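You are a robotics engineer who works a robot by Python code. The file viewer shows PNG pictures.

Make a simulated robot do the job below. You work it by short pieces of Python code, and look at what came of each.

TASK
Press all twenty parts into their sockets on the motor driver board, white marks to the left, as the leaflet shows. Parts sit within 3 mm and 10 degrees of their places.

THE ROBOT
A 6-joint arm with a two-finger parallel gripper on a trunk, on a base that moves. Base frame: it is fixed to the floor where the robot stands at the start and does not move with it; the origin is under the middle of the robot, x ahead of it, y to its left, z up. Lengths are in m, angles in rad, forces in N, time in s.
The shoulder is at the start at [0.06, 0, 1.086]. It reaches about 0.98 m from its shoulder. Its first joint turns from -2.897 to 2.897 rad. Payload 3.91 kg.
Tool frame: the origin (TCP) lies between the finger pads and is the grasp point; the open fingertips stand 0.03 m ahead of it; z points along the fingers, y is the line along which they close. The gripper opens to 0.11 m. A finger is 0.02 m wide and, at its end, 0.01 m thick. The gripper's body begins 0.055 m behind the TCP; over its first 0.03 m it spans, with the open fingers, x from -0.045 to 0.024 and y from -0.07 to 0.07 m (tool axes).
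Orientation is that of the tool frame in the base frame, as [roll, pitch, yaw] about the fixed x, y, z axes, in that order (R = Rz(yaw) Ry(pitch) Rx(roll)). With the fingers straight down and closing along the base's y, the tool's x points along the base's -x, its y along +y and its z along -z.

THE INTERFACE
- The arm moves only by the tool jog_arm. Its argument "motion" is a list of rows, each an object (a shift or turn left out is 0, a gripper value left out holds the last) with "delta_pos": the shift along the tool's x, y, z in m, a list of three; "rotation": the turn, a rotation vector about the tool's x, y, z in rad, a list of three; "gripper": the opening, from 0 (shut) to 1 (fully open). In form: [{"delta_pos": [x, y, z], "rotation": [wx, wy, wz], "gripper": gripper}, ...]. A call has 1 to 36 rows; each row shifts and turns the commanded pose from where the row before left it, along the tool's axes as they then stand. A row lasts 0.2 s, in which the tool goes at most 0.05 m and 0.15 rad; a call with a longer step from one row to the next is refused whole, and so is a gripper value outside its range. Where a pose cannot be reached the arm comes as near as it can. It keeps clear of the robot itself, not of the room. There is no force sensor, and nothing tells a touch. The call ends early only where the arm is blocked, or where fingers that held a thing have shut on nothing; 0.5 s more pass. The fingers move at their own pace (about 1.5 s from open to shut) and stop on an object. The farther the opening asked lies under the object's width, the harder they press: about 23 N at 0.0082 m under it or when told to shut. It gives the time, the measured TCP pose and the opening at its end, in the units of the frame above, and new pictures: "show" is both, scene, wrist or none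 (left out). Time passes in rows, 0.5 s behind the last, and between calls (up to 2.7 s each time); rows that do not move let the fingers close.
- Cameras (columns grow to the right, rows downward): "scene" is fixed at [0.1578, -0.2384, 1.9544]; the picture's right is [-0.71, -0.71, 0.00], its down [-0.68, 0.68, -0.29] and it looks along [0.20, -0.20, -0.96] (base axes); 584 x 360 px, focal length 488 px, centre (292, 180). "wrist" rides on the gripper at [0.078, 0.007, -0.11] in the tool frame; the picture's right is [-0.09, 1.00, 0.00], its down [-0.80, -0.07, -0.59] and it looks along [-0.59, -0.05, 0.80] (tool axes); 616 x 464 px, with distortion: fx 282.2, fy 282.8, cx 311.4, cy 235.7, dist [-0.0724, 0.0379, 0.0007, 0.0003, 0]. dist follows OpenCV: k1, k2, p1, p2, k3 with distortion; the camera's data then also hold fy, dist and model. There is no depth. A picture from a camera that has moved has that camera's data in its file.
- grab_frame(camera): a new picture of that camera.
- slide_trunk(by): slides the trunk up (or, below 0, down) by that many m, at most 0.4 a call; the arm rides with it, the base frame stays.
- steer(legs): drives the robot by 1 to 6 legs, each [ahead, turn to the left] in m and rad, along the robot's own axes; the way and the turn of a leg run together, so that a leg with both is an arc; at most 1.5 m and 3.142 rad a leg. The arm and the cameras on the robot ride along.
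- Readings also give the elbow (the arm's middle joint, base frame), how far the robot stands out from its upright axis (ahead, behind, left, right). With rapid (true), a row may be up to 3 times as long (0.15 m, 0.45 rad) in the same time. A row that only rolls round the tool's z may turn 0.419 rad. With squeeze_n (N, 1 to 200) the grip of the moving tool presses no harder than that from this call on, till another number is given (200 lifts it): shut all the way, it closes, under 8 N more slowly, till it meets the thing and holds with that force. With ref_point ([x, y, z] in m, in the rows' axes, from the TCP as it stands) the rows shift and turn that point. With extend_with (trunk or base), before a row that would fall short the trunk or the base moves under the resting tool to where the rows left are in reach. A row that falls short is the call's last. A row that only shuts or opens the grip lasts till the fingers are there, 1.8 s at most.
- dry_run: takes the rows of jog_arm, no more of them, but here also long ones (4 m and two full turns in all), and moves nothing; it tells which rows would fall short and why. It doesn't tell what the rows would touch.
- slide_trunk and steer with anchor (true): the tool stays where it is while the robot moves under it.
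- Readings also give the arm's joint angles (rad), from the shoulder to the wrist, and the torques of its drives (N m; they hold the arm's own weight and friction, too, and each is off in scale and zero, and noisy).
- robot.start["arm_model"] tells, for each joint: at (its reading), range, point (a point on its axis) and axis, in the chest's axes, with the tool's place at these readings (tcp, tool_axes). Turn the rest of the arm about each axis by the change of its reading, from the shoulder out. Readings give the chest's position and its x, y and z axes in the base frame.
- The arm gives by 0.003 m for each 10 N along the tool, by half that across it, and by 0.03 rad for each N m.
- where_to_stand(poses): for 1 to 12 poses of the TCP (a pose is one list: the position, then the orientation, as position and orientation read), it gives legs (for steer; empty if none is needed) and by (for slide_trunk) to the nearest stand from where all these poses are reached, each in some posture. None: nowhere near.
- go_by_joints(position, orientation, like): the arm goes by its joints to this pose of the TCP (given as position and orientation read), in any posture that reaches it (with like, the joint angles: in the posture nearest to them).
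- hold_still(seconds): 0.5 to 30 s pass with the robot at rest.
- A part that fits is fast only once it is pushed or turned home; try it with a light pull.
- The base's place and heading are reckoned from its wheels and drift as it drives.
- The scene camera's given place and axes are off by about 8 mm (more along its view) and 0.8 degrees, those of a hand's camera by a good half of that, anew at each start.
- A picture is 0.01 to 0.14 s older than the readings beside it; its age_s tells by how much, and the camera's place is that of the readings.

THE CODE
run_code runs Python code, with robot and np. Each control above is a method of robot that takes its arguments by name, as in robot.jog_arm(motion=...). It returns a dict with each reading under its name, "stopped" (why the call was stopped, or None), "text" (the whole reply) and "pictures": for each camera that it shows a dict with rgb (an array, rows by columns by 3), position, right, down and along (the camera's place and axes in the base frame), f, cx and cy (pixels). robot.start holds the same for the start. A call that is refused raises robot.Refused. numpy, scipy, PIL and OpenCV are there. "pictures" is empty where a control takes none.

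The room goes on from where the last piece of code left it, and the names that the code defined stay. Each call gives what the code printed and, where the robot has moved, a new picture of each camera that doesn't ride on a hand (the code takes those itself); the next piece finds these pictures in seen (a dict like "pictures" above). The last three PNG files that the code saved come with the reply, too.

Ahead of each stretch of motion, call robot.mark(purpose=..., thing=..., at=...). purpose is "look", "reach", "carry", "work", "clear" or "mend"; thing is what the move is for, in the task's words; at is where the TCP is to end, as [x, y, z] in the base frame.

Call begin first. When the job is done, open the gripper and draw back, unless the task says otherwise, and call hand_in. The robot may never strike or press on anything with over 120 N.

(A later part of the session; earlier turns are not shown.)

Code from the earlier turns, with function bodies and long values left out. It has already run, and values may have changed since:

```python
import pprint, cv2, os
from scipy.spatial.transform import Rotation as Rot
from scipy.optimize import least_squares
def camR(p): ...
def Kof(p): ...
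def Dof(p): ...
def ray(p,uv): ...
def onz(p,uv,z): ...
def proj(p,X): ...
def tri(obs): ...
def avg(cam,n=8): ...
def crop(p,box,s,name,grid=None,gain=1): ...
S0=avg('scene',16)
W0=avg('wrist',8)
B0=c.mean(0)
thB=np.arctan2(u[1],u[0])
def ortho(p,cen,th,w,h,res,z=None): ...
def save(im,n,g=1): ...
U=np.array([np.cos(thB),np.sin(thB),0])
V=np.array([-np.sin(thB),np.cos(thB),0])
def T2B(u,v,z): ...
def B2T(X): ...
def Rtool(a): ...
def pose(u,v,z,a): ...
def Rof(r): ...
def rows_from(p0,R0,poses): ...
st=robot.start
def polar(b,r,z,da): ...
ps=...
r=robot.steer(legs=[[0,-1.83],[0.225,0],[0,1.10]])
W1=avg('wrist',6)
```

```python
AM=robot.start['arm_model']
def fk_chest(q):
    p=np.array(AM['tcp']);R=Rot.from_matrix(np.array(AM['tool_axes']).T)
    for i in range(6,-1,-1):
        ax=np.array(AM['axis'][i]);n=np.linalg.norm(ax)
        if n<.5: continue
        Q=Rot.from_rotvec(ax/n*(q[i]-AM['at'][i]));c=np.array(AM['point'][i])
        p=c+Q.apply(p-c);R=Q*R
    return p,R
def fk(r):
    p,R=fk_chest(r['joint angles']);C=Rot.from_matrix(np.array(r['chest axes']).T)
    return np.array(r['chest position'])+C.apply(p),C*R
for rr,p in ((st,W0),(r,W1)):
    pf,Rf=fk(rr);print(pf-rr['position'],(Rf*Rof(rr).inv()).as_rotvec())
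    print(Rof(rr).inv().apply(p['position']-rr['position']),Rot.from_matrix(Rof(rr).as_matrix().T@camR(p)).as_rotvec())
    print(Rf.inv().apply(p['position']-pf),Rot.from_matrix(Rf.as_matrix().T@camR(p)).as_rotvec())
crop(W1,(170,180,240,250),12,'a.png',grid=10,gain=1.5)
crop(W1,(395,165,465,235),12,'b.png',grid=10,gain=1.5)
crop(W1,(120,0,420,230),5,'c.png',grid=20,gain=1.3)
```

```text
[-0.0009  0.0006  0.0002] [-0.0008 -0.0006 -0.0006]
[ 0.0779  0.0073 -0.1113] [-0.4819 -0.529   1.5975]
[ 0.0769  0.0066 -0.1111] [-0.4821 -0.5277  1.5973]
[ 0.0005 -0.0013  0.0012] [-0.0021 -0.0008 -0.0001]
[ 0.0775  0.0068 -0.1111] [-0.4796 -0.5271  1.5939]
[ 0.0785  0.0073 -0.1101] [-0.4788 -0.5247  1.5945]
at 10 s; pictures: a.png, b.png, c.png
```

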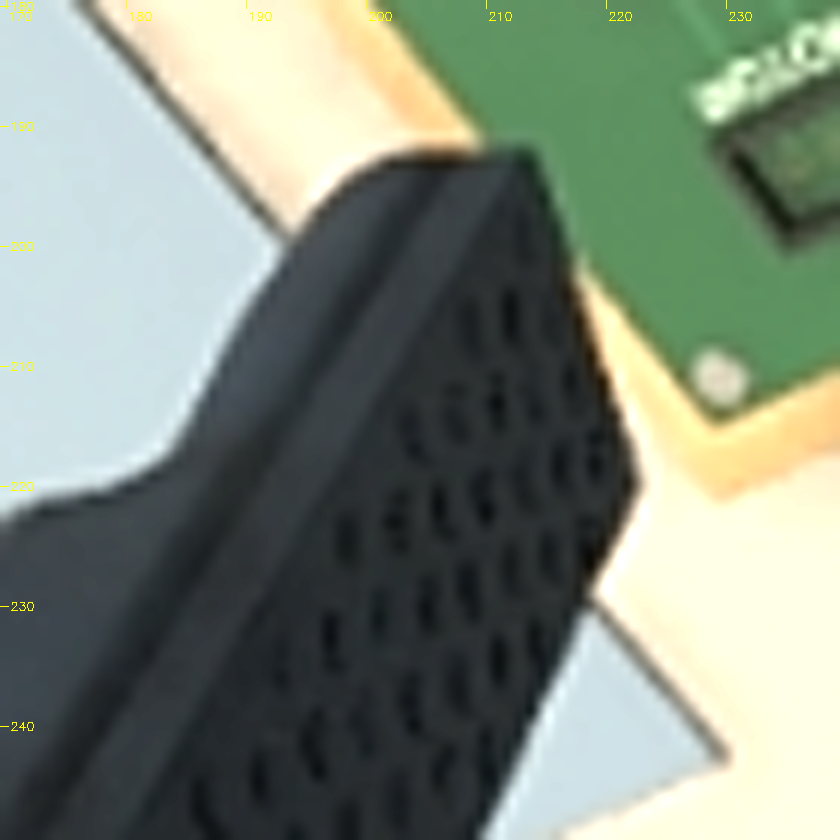

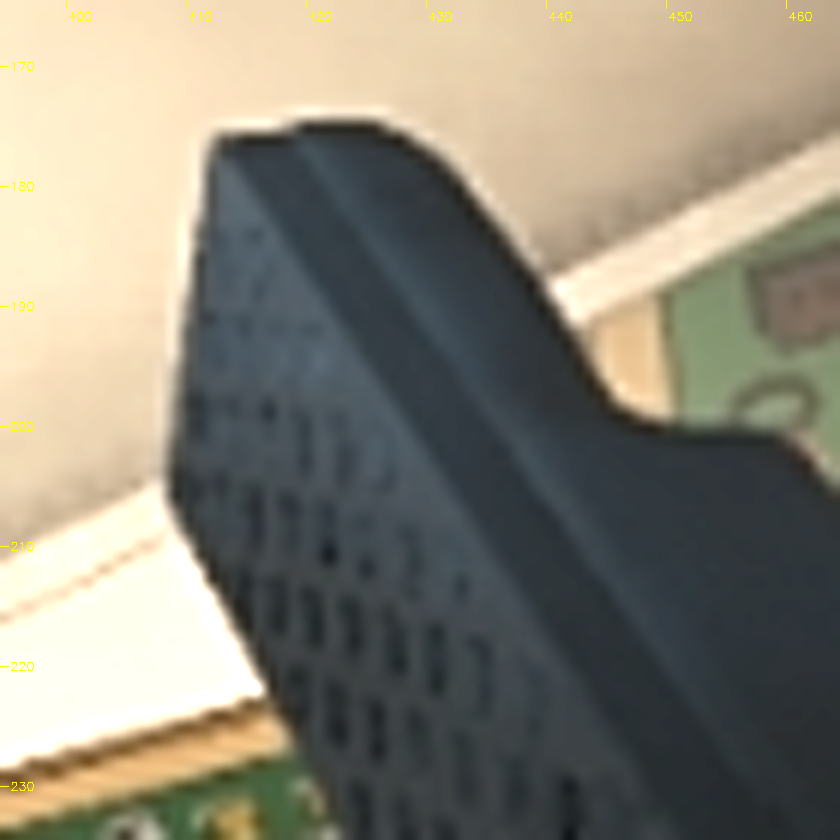

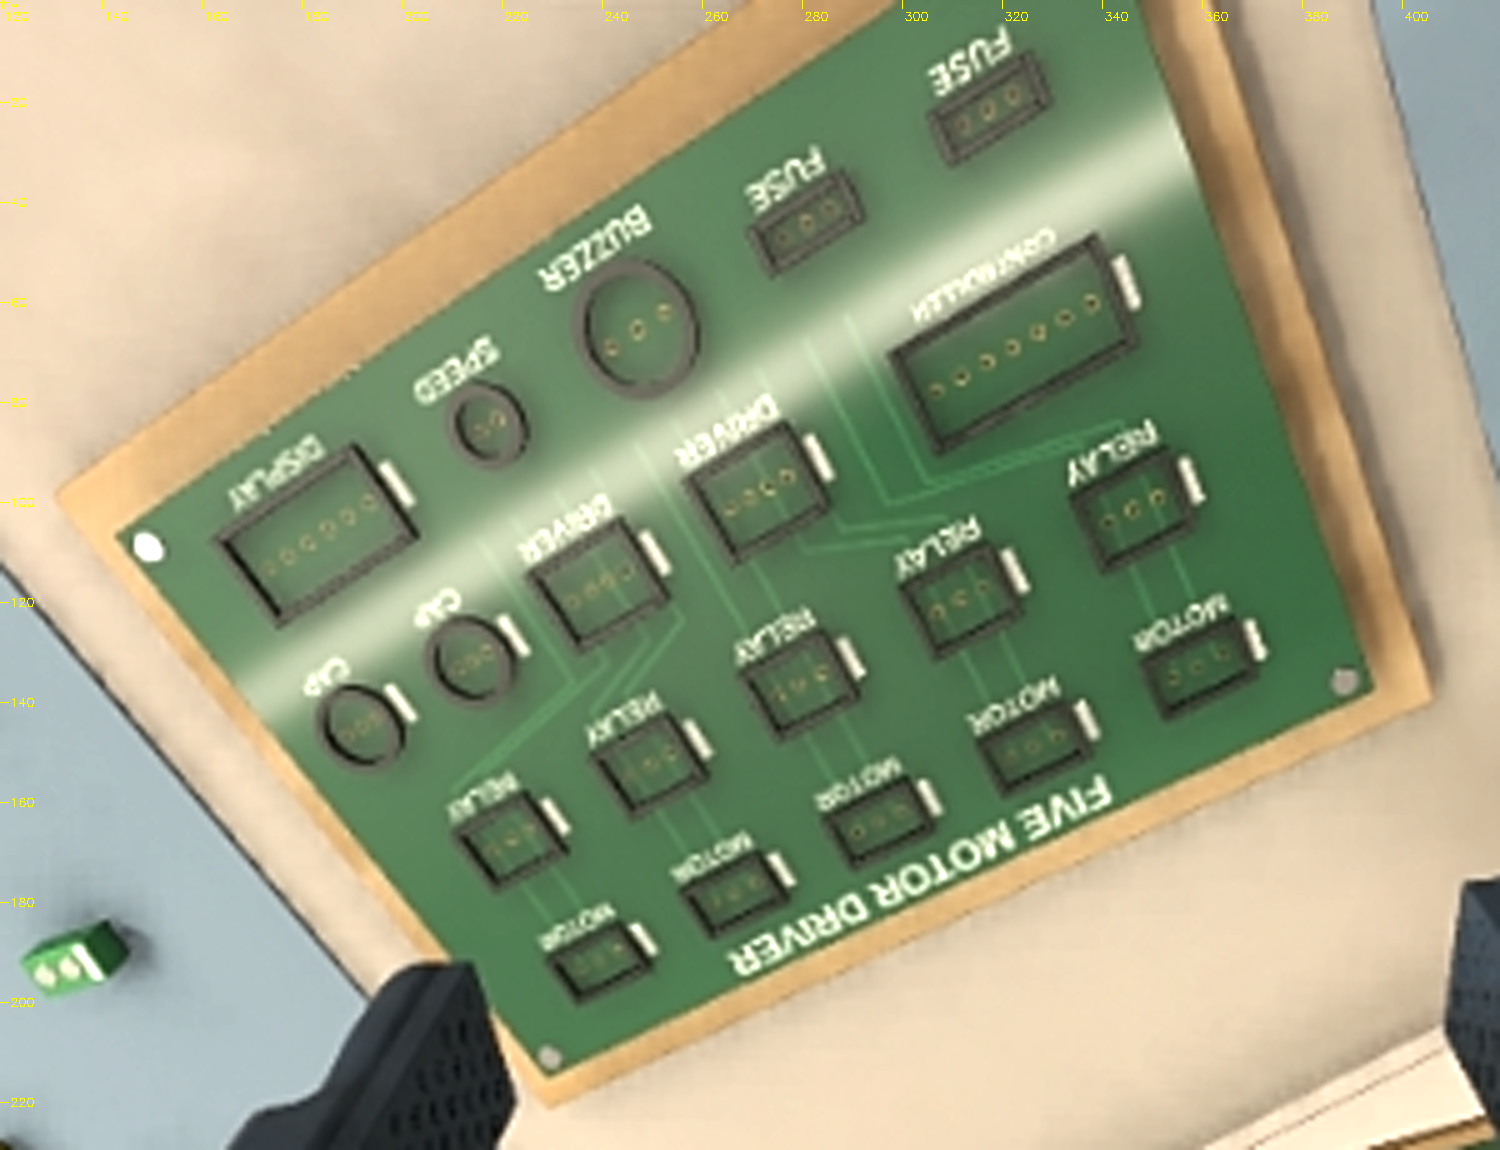

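```python
RCn=Rot.from_rotvec([-0.4805,-0.5275,1.5958]);PCn=np.array([.0777,.007,-.1108])
def mkcam(pos,R,rgb=None):
    M=R.as_matrix();return dict(position=np.array(pos),right=M[:,0],down=M[:,1],along=M[:,2],f=282.2,fy=282.8,cx=311.4,cy=235.7,dist=W1['dist'],rgb=rgb)
TIPS0=np.array([(213.6,191.6),(222.8,219.8),(412.2,175.6),(408.3,205.5)])
print(onz(mkcam(PCn,RCn),TIPS0,.03))
def yawT(R): 
    x=R.apply([1,0,0]);return np.degrees(np.arctan2(x@V,x@U))
CMD=dict(p=np.array(r['position']),R=Rof(r),a=yawT(Rof(r))%360,g=1.0)
print(CMD['a'])
def blend(pts,rad):
    out=[pts[0]]
    for i in range(1,len(pts)-1):
        a,b,c=pts[i-1:i+2];la=np.linalg.norm(b-a);lc=np.linalg.norm(c-b)
        ra=min(rad,la*(.6 if i==1 else .5));rc=min(rad,lc*(.6 if i==len(pts)-2 else .5))
        s=b+(a-b)/la*ra;e=b+(c-b)/lc*rc
        for t in np.linspace(0,1,12): out.append((1-t)**2*s+2*t*(1-t)*b+t*t*e)
    out.append(pts[-1]);return np.array(out)
def plan(way,a=None,g=None,vmax=.046,acc=.016,rad=.04,turn=(0,1),gspan=(0,.8),nmin=1,tilt=None):
    """way: table-frame points; a: final tool-x direction (deg, unwrapped); g: opening in m"""
    pts=[CMD['p']]+[T2B(*w) for w in way]
    P=blend(pts,rad);s=np.r_[0,np.cumsum(np.linalg.norm(np.diff(P,axis=0),axis=1))];L=s[-1]
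    a0=CMD['a'];a=a0 if a is None else a
    n=nmin
    while True:
        k=np.arange(n);w=np.minimum(np.minimum(k+.6,n-k-.4)*acc,vmax)
        f=np.cumsum(w)/w.sum()
        t=np.clip(((k+1)/n-turn[0])/(turn[1]-turn[0]),0,1)
        e=.15;h=np.where(t<e,t*t/(2*e),np.where(t>1-e,1-e-(1-t)**2/(2*e),t-e/2))/(1-e)
        if w.sum()>=L and np.max(np.diff(np.r_[0,h]))*abs(np.radians(a-a0))<.147: break
        n+=1
    E0=(CMD['R']*Rtool(a0).inv()).as_rotvec();E1=np.zeros(3) if tilt is None else np.array(tilt)
    out=[]
    for i in range(n):
        p=np.array([np.interp(f[i]*L,s,P[:,j]) for j in range(3)])
        R=Rot.from_rotvec(E0+(E1-E0)*h[i])*Rtool(a0+(a-a0)*h[i])
        gg=None
        if g is not None and (i+1)/n>gspan[0]: gg=g/.11
        out.append((p,R,gg))
    return out,a
LOG=[]
def run(pl,dry=False,**kw):
    poses,a=pl
    rows=rows_from(CMD['p'],CMD['R'],poses)
    if dry: return robot.dry_run(motion=rows)['text']
    r=robot.jog_arm(motion=rows,**kw)
    CMD.update(p=poses[-1][0],R=poses[-1][1],a=a)
    r['cmd']=dict(CMD);LOG.append(r)
    print('t',r['time'],'n',len(rows),'stop',r['stopped'],'cmd',B2T(CMD['p']),round(a,1),'err mm',np.round((B2T(r['position'])-B2T(CMD['p']))*1e3,1),'mrad',np.round((Rof(r)*CMD['R'].inv()).as_rotvec()*1e3,1),'open',r['opening'])
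    if r['stopped'] or 'short' in r['text']: print(r['text']); raise RuntimeError('stopped')
    return r
print(run(plan([(.2,.05,.99),(.37,.11,.90)],a=180,g=.04),dry=True))
```

```text
[[ 0.0094 -0.0544  0.03  ]
 [-0.0096 -0.0543  0.03  ]
 [ 0.0095  0.0555  0.03  ]
 [-0.0092  0.0555  0.03  ]]
248.74659165736006
every row is in reach
at 10 s; pictures: scene
```

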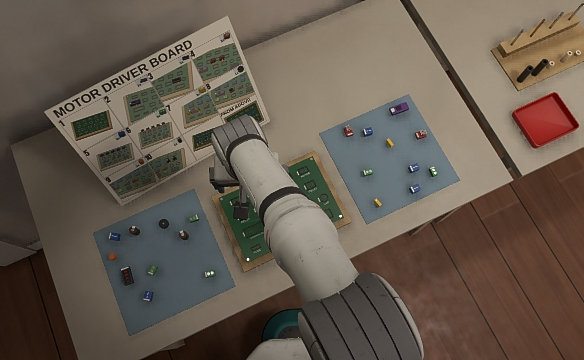

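```python
VIEWS=[]
def snap(r,n=4):
    p=avg('wrist',n);p['r']=r;p['i']=len(VIEWS);VIEWS.append(p);return p
r['cmd']=None;W1['i']=0;VIEWS.append(W1)
def mark(pu,thing,t): robot.mark(purpose=pu,thing=thing,at=[float(x) for x in T2B(*t)])
print(B2T(tri([(S0,np.array([1101,673])/3-.33),(W1,(103.5,93.5))])[0]),B2T(tri([(S0,np.array([583,567])/3-.33),(W1,(434.5,153.5))])[0]))
mark('reach','controller (purple part)',(.372,.108,.90))
r=run(plan([(.16,.06,.985)],a=208,g=.045))
print(r['text'])
p=snap(r);crop(p,(0,0,616,300),2.5,'a.png',grid=50)
print(Rof(r).inv().apply(p['position']-r['position']),Rot.from_matrix(Rof(r).as_matrix().T@camR(p)).as_rotvec())
```

```text
[ 0.184  -0.1063  0.7689] [-0.1637  0.1263  0.8542]
t 12.0 n 8 stop None cmd [0.16  0.06  0.985] 208 err mm [ 0.1 -0.1  1.4] mrad [1.9 0.9 8.2] open 0.0447
time: 12.0
position: [0.3698, -0.5814, 0.9864]
orientation: [-3.141, -0.002, 1.724]
opening: 0.0447
joint angles: [0.014, 0.461, 0.0, 1.901, 0.0, 0.784, 0.691]
joint torques: [1.12, -17.88, 0.16, -7.35, -0.17, -0.09, -0.01]
elbow: [0.1565, -0.3888, 1.4271]
joints allow a turn about the tool's z of: [2.269, -3.665]
trunk travel left (down, up): [-0.511, 0.099]
robot x, y, heading: [-0.0482, -0.2121, -0.713]
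stands out: [0.613, 0.26, 0.263, 0.263]
chest position: [-0.0482, -0.2114, 1.0867]
chest axes: [[0.7561, -0.6545, -0.0001], [0.6545, 0.7561, -0.0001], [0.0001, 0.0, 1.0]]
[ 0.0777  0.0078 -0.1106] [-0.4817 -0.528   1.5974]
at 12 s; pictures: scene, a.png
```

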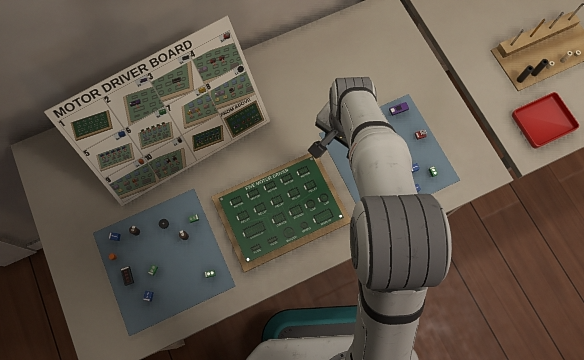

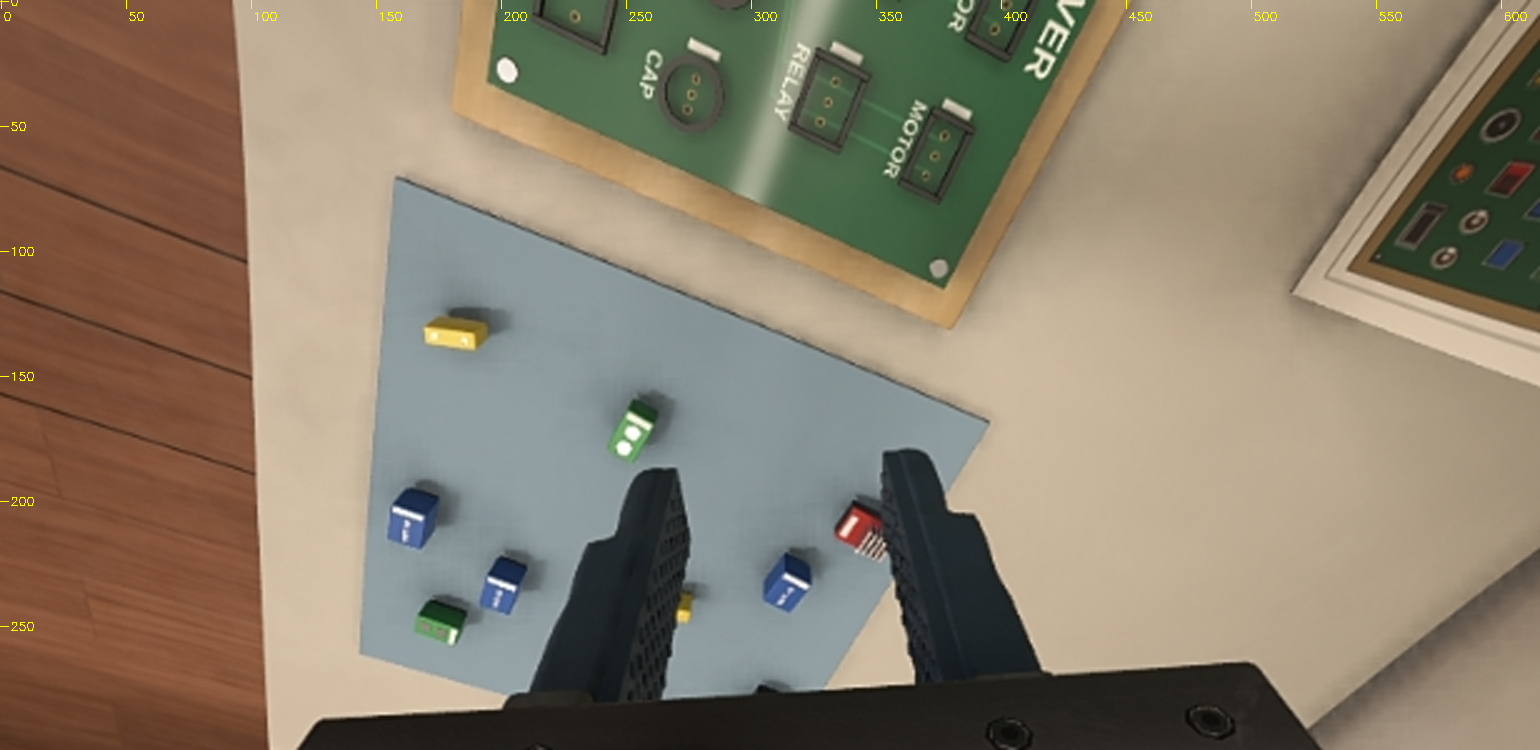

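```python
A,Bv=VIEWS[0],VIEWS[1]
def c5(x,y): return np.array([120+x/5-.5,y/5-.5])
def c25(x,y): return np.array([x/2.5-.5,y/2.5-.5])
def c2(x,y): return np.array([x/2-.5,y/2-.5])
prs={'screwFR':(c5(148,547),c25(507,70)),'screwBR':(c5(550,1057),c25(939,268)),'cap2':(c5(360,724),c25(692,94)),'rel5':(c5(511,839),c25(828,102)),'mot5':(c5(601,958),c25(935,156)),
'woodFR':(c5(54,495),c25(452,111)),'woodBR':(c5(550,1108),c25(951,330)),'pcbFR':(c5(115,535),c25(487,82)),'pcbBR':(c5(549,1076),c25(945,290)),'matFL':(c2(208,187),c25(396,177)),'matBL':(c2(462,487),c25(989,422))}
for k,(a,b) in prs.items():
    X,e=tri([(A,a),(Bv,b)]);print(k,B2T(X),e)
crop(Bv,(240,170,390,240),10,'a.png',grid=10,gain=1.4)
```

```text
screwFR [ 0.1197 -0.0541  0.8194] [array([0.5, 0.3]), array([-0.7,  0.1])]
screwBR [0.1173 0.1054 0.8183] [array([0.5, 0.5]), array([-1. , -0.2])]
cap2 [0.1026 0.0029 0.8182] [array([0.7, 0.5]), array([-1.2, -0. ])]
rel5 [0.0868 0.0453 0.8183] [array([0.5, 0.4]), array([-0.9, -0.1])]
mot5 [0.0861 0.0859 0.8168] [array([0.5, 0.5]), array([-1.1, -0.2])]
woodFR [ 0.1408 -0.0745  0.8037] [array([0.5, 0.2]), array([-0.6,  0.1])]
woodBR [0.1379 0.127  0.8017] [array([0.3, 0.4]), array([-0.8, -0.2])]
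pcbFR [ 0.1256 -0.0599  0.8181] [array([0.4, 0.2]), array([-0.6,  0.1])]
pcbBR [0.1237 0.1124 0.8144] [array([0.5, 0.6]), array([-1.2, -0.3])]
matFL [ 0.1729 -0.0954  0.7924] [array([0.5, 0.2]), array([-0.6,  0.1])]
matBL [0.1682 0.1679 0.7929] [array([0.2, 0.3]), array([-0.6, -0.2])]
at 12 s; pictures: a.png
```

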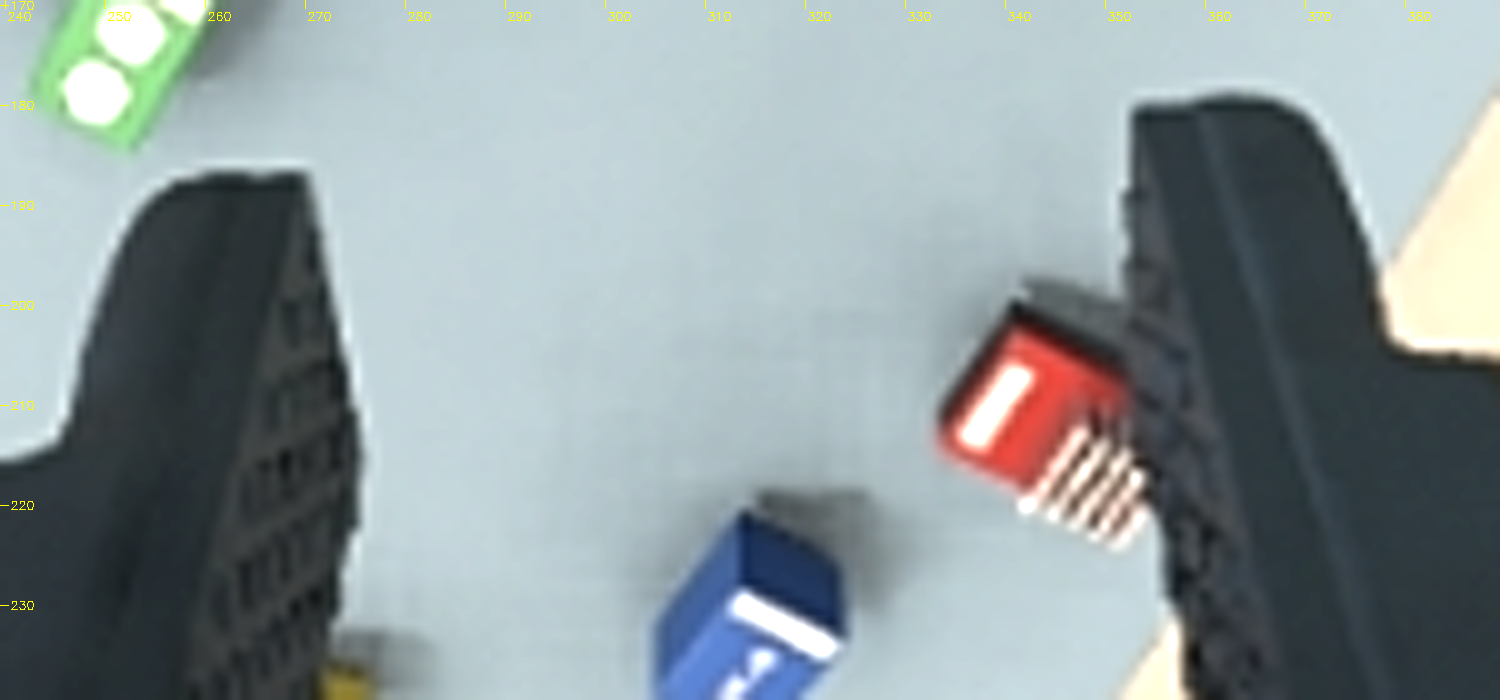

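```python
TIPS1=np.array([(270.1,186.6),(275.6,215.5),(352.6,180.1)])
print(onz(mkcam(PCn,RCn),TIPS1,.03))
def so(im,x,y):
    cen,w,h,res={'a':(B0,1280,1040,.00025),'b':(B0-U*.29,1067,1133,.0003),'c':(B0+U*.29,1067,1133,.0003)}[im]
    return proj(S0,cen+U*(x-w/2)*res-V*(y-h/2)*res)[0]
zm=.7925
P3=[onz(Bv,c25(396,177),zm)[0],onz(Bv,c25(989,422),zm)[0],onz(Bv,c25(359,654),zm)[0],onz(A,c2(869,308),zm)[0],onz(Bv,c25(507,70),.819)[0],onz(Bv,c25(939,268),.819)[0],onz(A,c5(1345,681),.819)[0]]
P2=[so('c',122,965),so('c',122,113),so('c',977,965),so('b',934,112),so('a',1118,821),so('a',1118,186),so('a',160,184)]
print(B2T(P3))
def adj(p,x):
    q=dict(p);M=Rot.from_rotvec(x[:3]).as_matrix()@camR(p);q.update(position=p['position']+x[3:6],right=M[:,0],down=M[:,1],along=M[:,2]);return q
sol=least_squares(lambda x:np.r_[(proj(adj(S0,x),P3)-P2).ravel()/.5,x[:3]/.015,x[3:]/.02],np.zeros(6));print(sol.x,sol.fun)
SC=adj(S0,sol.x)
# name: image, x, y of the top's middle, height guess, direction of the white mark (deg)
raw={'ctl':('c',838,192,.012,178),'drvA':('c',355,197,.008,265),'drvB':('c',885,479,.008,176),'relA':('c',503,266,.016,171),'relB':('c',696,708,.016,180),'relC':('c',618,867,.016,180),
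'terA':('c',338,581,.014,168),'terB':('c',825,803,.014,91),'fusA':('c',620,433,.01,95),'fusB':('c',288,844,.01,104),
'dsp':('b',210,534,.012,86),'relD':('b',222,205,.016,149),'relE':('b',303,742,.016,238),'terC':('b',402,576,.014,228),'terD':('b',792,791,.014,167),'terE':('b',839,333,.014,-2),
'buz':('b',609,273,.01,0),'knb':('b',155,347,.015,0),'capA':('b',375,215,.03,55),'capB':('b',713,415,.03,90)}
PARTS={}
for k,(im,x,y,h,m) in raw.items():
    t=B2T(onz(SC,so(im,x,y),zm+h)[0]);PARTS[k]=np.r_[t[:2],m];print(k,PARTS[k])
```

```text
[[ 0.0095 -0.0221  0.03  ]
 [-0.0094 -0.0221  0.03  ]
 [ 0.0094  0.0232  0.03  ]]
[[ 0.1725 -0.0948  0.7925]
 [ 0.1682  0.1688  0.7925]
 [ 0.436  -0.0907  0.7925]
 [-0.1751  0.1619  0.7925]
 [ 0.1195 -0.0537  0.819 ]
 [ 0.117   0.1062  0.819 ]
 [-0.1225  0.1012  0.819 ]]
[-0.0058 -0.0037  0.0153  0.0119 -0.0016 -0.0025] [-0.0671  0.5721 -0.9848 -0.2684  0.2545  0.4496  0.4143  0.3174  0.1652 -0.3953 -0.2781 -0.8664  0.4239  0.1596 -0.3881 -0.2455  1.0177  0.5957 -0.0807
 -0.1239]
ctl [  0.3851   0.1432 178.    ]
drvA [  0.239    0.1406 265.    ]
drvB [  0.4023   0.057  176.    ]
relA [  0.2819   0.1177 171.    ]
relB [  0.3423  -0.0156 180.    ]
relC [  0.3193  -0.0642 180.    ]
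terA [  0.2337   0.0217 168.    ]
terB [ 0.3827 -0.0434 91.    ]
fusA [ 0.3203  0.0692 95.    ]
fusB [  0.2207  -0.0578 104.    ]
dsp [-0.3922  0.0263 86.    ]
relD [ -0.3892   0.1251 149.    ]
relE [ -0.3621  -0.0372 238.    ]
terC [ -0.3334   0.014  228.    ]
terD [ -0.2142  -0.0493 167.    ]
terE [-0.2022  0.0899 -2.    ]
buz [-0.2728  0.1082  0.    ]
knb [-0.409  0.082  0.   ]
capA [-0.3399  0.1183 55.    ]
capB [-0.238   0.0601 90.    ]
at 12 s; pictures: none, as the robot has not moved
```

```python
mark('reach','controller (purple part)',(.385,.143,.875))
r=run(plan([(.36,.135,.90),(.385,.143,.875)],a=179,g=.036))
p=snap(r);crop(p,(0,0,616,300),2.5,'a.png',grid=50)
crop(p,(240,90,390,230),8,'b.png',grid=10)
print(Rof(r).inv().apply(p['position']-r['position']),Rot.from_matrix(Rof(r).as_matrix().T@camR(p)).as_rotvec())
print(r['joint angles'],r['joint torques'])
```

```text
t 14.3 n 9 stop None cmd [0.385 0.143 0.875] 179 err mm [-0.2  0.5  1.5] mrad [0.9 2.4 2.3] open 0.0356
[ 0.0794  0.008  -0.1108] [-0.4866 -0.5251  1.5944]
[0.276, 1.014, 0.0, 1.173, -0.002, 0.955, 0.941] [0.41, -28.41, 0.21, -6.99, -0.12, -0.13, 0.02]
at 15 s; pictures: scene, a.png, b.png
```

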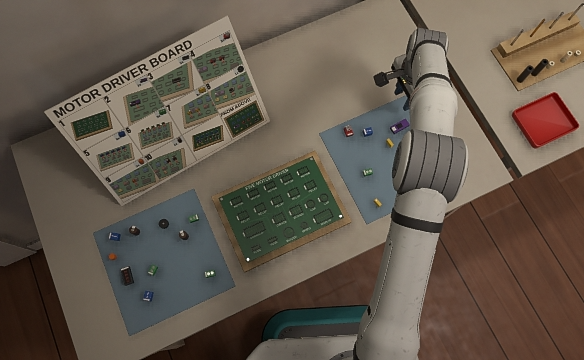

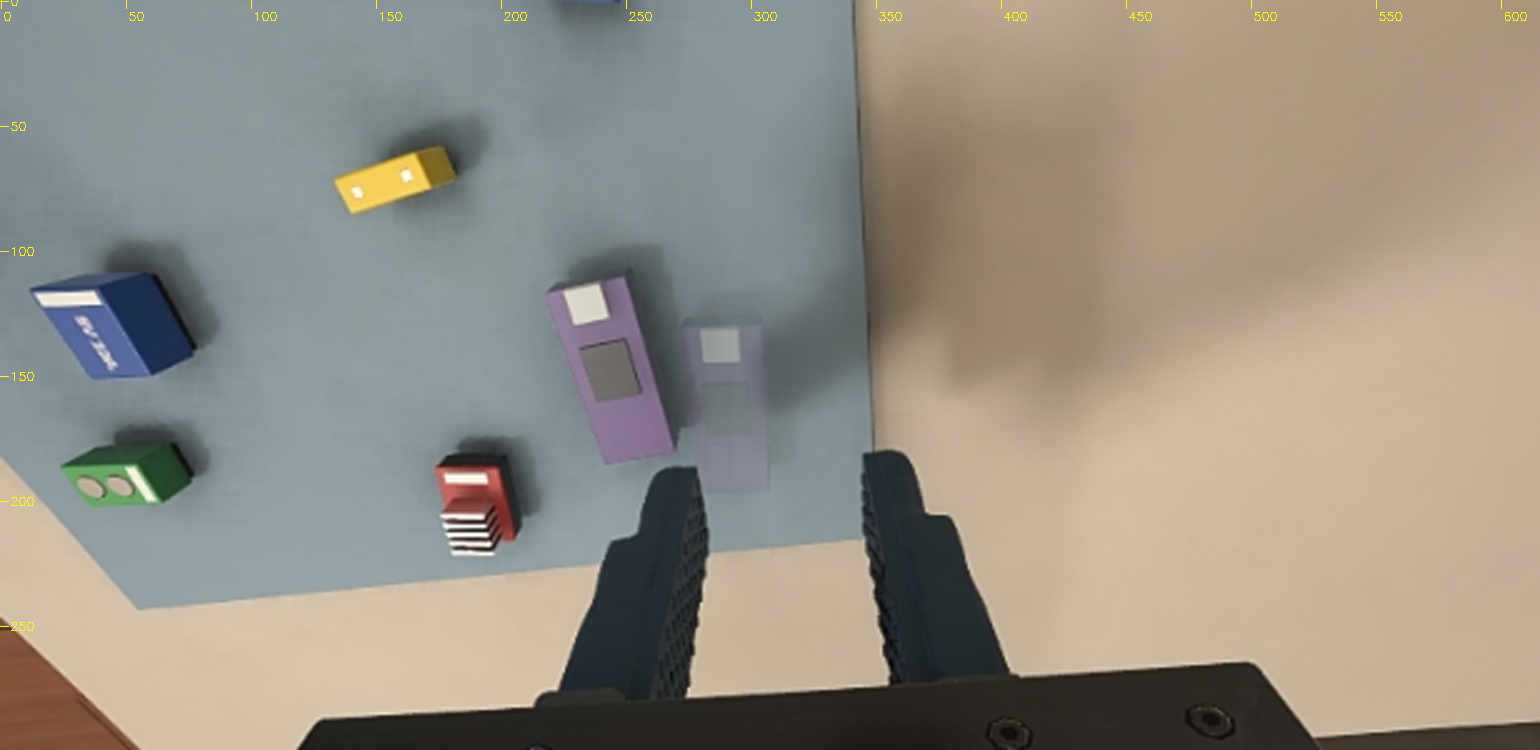

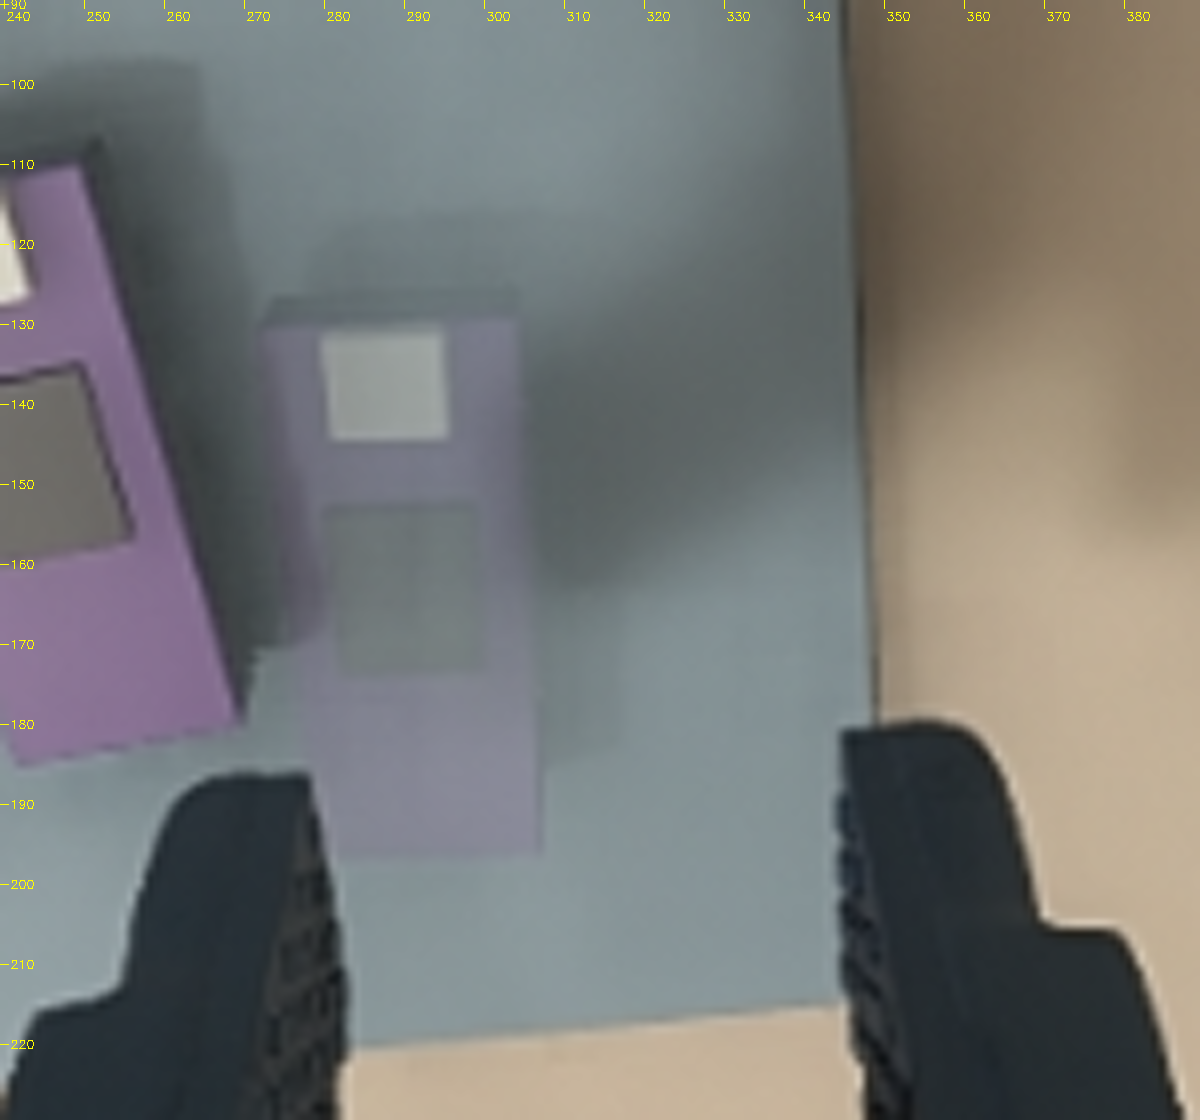

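```python
def avg(cam,n=8):
    for _ in range(3):
        ps=[robot.grab_frame(camera=cam)['pictures'][cam] for _ in range(n)]
        d=cv2.blur(np.abs(ps[0]['rgb'].astype(np.float32)-ps[-1]['rgb']).max(2),(5,5)).max()
        if d<25: break
        print('PICTURES DIFFER',d)
    p=dict(ps[-1]); p['rgbf']=np.mean([q['rgb'].astype(np.float32) for q in ps],0); p['rgb']=np.clip(p['rgbf']+.5,0,255).astype(np.uint8)
    return p
VIEWS.pop();p=snap(r);crop(p,(0,0,400,260),4,'a.png',grid=50)
crop(p,(160,90,310,230),8,'b.png',grid=10,gain=1.3)
S1=avg('scene',6);save(np.vstack([cv2.resize(S0['rgb'][80:345,80:480],None,fx=3,fy=3),cv2.resize(S1['rgb'][80:345,80:480],None,fx=3,fy=3)]),'c.png',1.3)
print(p['position'],r['position'])
```

```text
[ 0.4084 -0.7498  0.9873] [0.3728, -0.8212, 0.8765]
at 15 s; pictures: a.png, b.png, c.png
```

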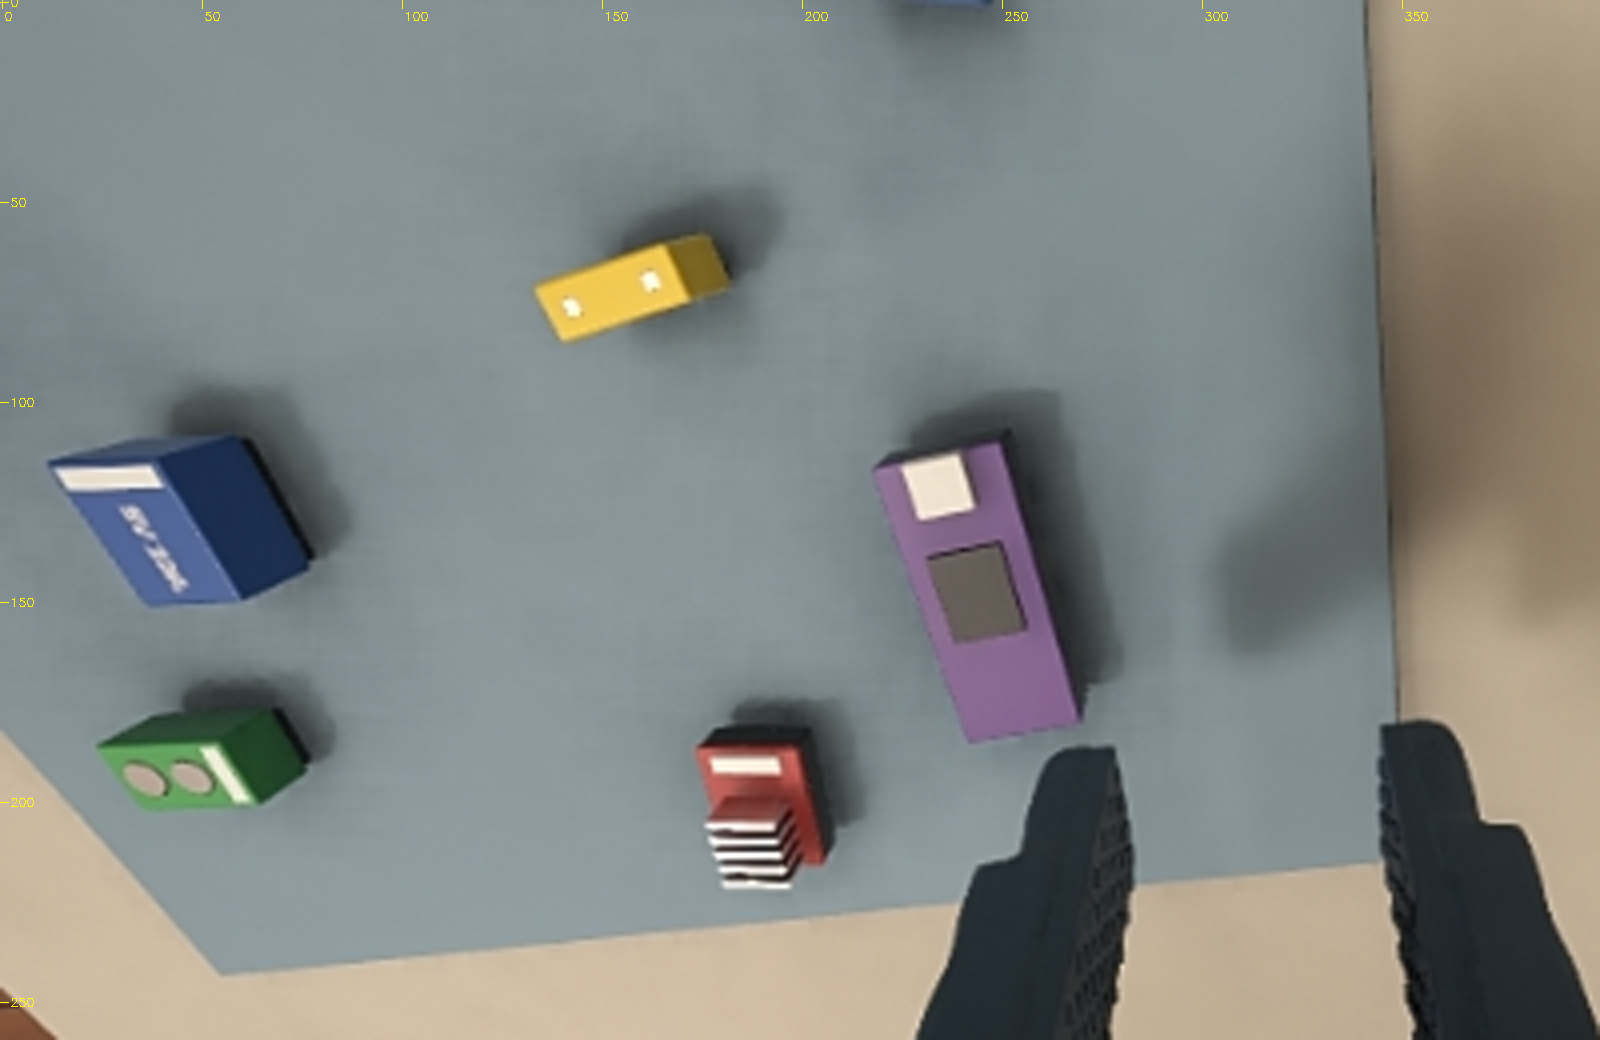

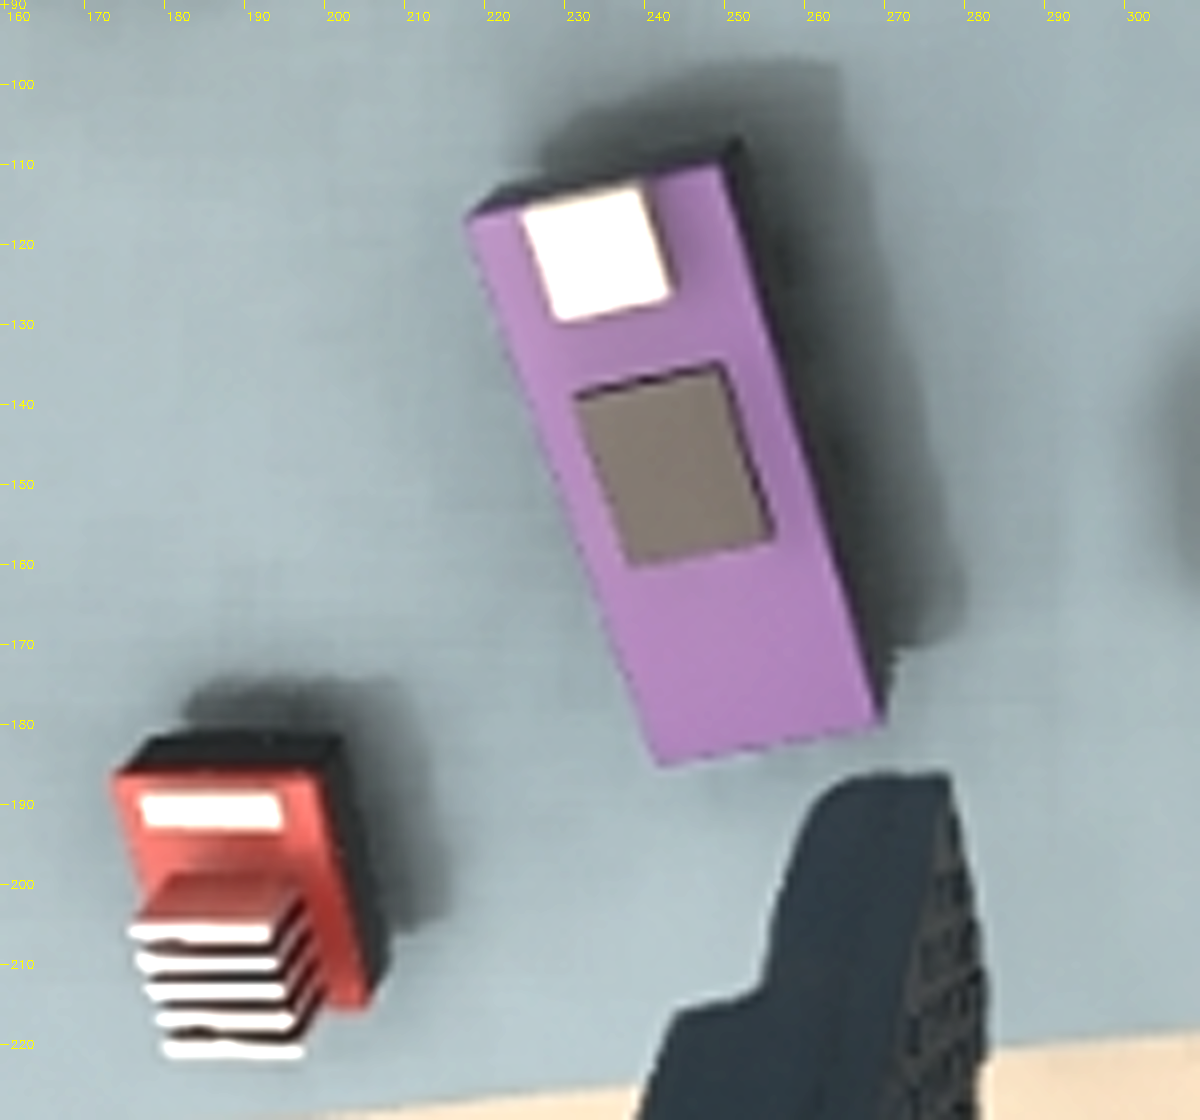

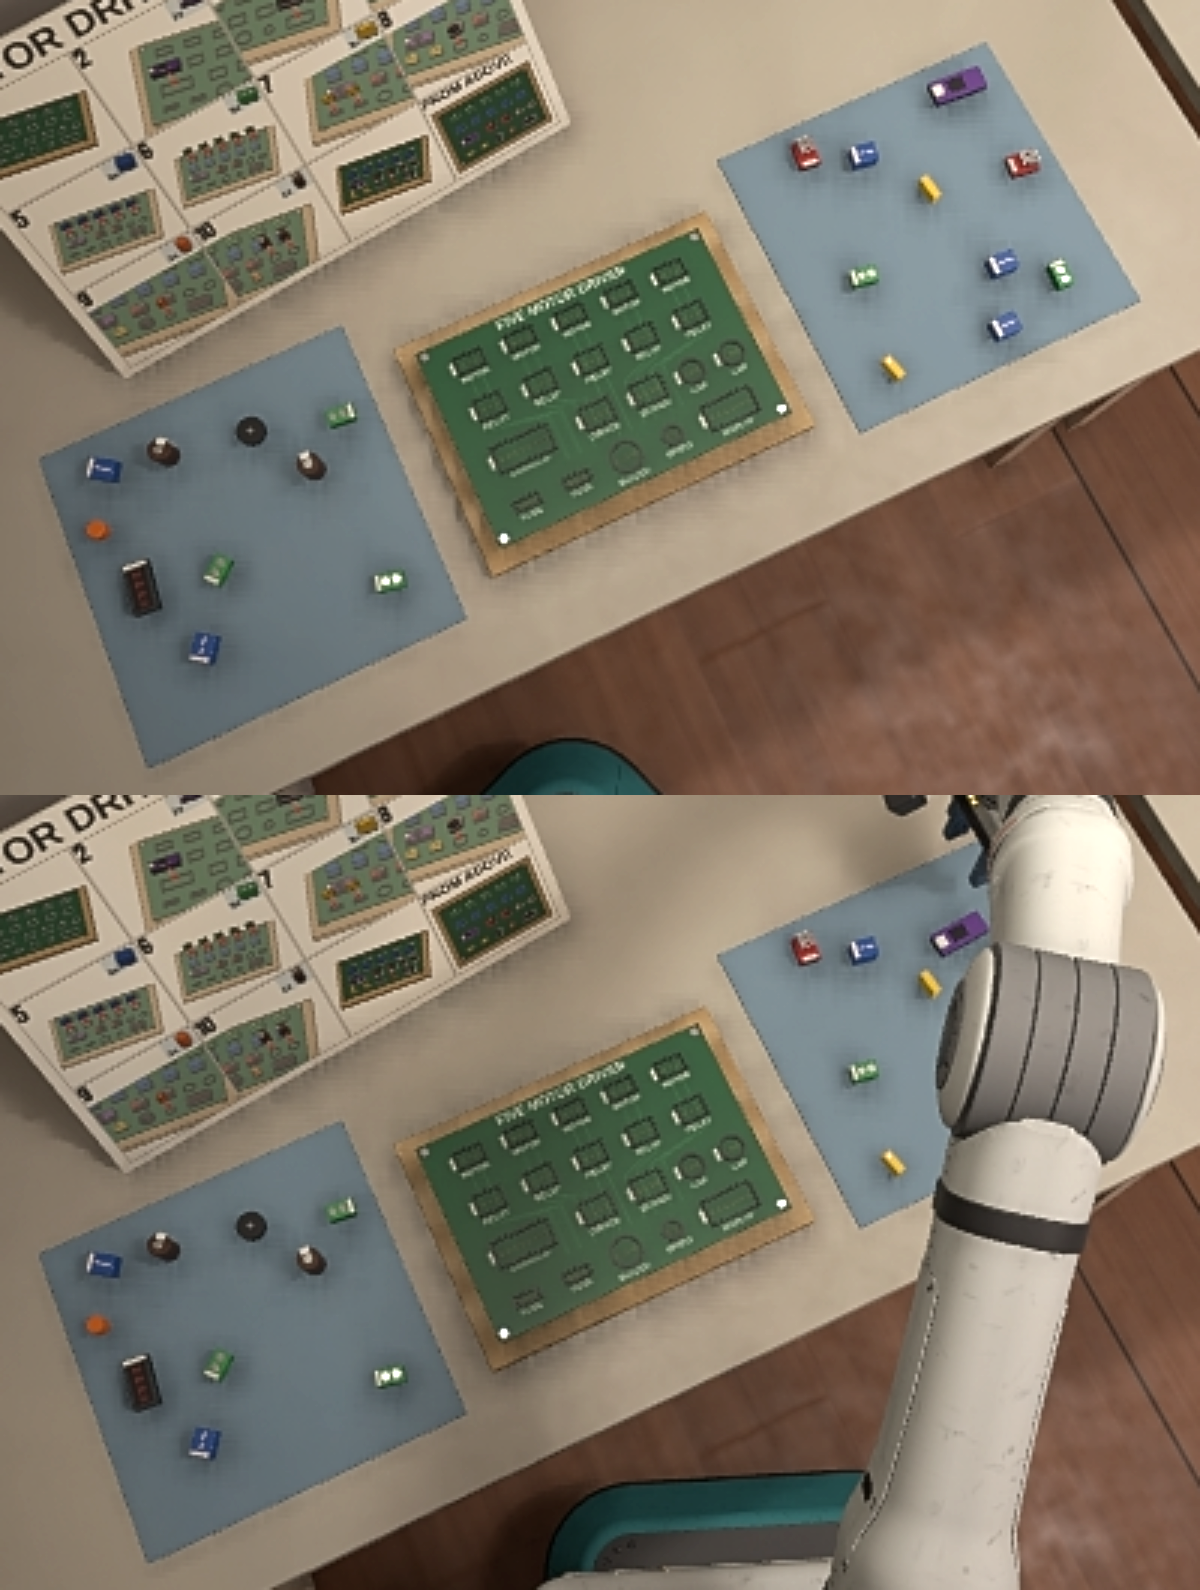

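```python
C=VIEWS[2]
def cc(box,s): return lambda x,y: np.array([box[0]+x/s-.5,box[1]+y/s-.5])
c4=cc((0,0),4);c8=cc((160,90),8)
X,e=tri([(Bv,c25(359,654)),(C,c4(221,975))]);print('mat corner',B2T(X),e)
def boxpts(x,sg):
    u,v,a,L,W,H=x;a=np.radians(a);ex=np.array([np.cos(a),np.sin(a)]);ey=np.array([np.sin(a),-np.cos(a)])
    return np.array([T2B(*(np.array([u,v])+ex*L/2*s[0]+ey*W/2*s[1]),zm+H*s[2]) for s in sg])
def fitbox(p,obs,x0):
    sg=[o[0] for o in obs];uv=np.array([o[1] for o in obs])
    s=least_squares(lambda x:(proj(p,boxpts(x,sg))-uv).ravel(),x0,x_scale=[.01,.01,10,.01,.01,.01]);return s.x,np.abs(s.fun).max()
print('ctl',fitbox(C,[((1,-1,1),c8(464,218)),((1,1,1),c8(719,163)),((-1,1,1),c8(881,725)),((-1,-1,1),c8(657,767)),((1,1,0),c8(740,135)),((1,-1,0),c8(500,187))],[.37,.11,187,.045,.018,.008]))
print('drv',fitbox(C,[((1,-1,1),c8(110,775)),((1,1,1),c8(313,773)),((-1,1,1),c8(365,1010)),((1,1,0),c8(341,733)),((1,-1,0),c8(150,734)),((-1,1,0),c8(391,962))],[.4,.05,177,.02,.015,.008]))
print('rel',fitbox(C,[((1,-1,1),c4(47,463)),((1,1,1),c4(157,460)),((-1,1,1),c4(242,600)),((-1,-1,1),c4(147,606)),((1,1,0),c4(247,437)),((-1,1,0),c4(315,557))],[.34,-.01,180,.02,.015,.016]))
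print('relbody',fitbox(C,[((1,-1,1),c4(47,463)),((1,1,1),c4(157,460)),((-1,1,1),c4(242,600)),((-1,-1,1),c4(147,606)),((1,1,0),c4(235,435)),((-1,1,0),c4(308,568))],[.34,-.01,180,.02,.015,.016]))
print('fus',fitbox(C,[((1,-1,1),c4(665,244)),((1,1,1),c4(691,300)),((-1,1,1),c4(563,343)),((-1,-1,1),c4(534,287)),((1,-1,0),c4(708,234)),((1,1,0),c4(731,285))],[.32,.07,95,.02,.008,.012]))
print('ter',fitbox(C,[((1,-1,1),c4(217,741)),((1,1,1),c4(259,804)),((-1,1,1),c4(146,811)),((-1,-1,1),c4(96,746)),((1,-1,0),c4(280,707)),((1,1,0),c4(313,760))],[.38,-.04,91,.02,.012,.014]))
crop(C,(0,90,110,220),10,'a.png',grid=10,gain=1.4)
crop(Bv,(250,0,410,100),9,'b.png',grid=10,gain=1.5)
crop(Bv,(145,185,225,265),12,'c.png',grid=10,gain=1.3)
```

```text
mat corner [ 0.4318 -0.0893  0.7964] [array([-0.1,  0.1]), array([ 0.1, -0.2])]
ctl (array([  0.3668,   0.1022, 184.611 ,   0.0485,   0.0209,   0.0103]), np.float64(0.19479729623930098))
drv (array([  0.4015,   0.0502, 173.1637,   0.0254,   0.0187,   0.0088]), np.float64(0.33477807624331035))
rel (array([  0.3387,  -0.0241, 177.5604,   0.0209,   0.0161,   0.0182]), np.float64(1.3314314600554553))
relbody (array([  0.3392,  -0.0264, 177.2265,   0.0217,   0.0163,   0.016 ]), np.float64(0.4497341135761985))
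fus (array([ 0.3149,  0.0615, 98.5487,  0.021 ,  0.0071,  0.0153]), np.float64(0.36305974193822976))
ter (array([ 0.3799, -0.0515, 87.6212,  0.0221,  0.0126,  0.0157]), np.float64(0.8762292401583807))
at 15 s; pictures: a.png, b.png, c.png
```

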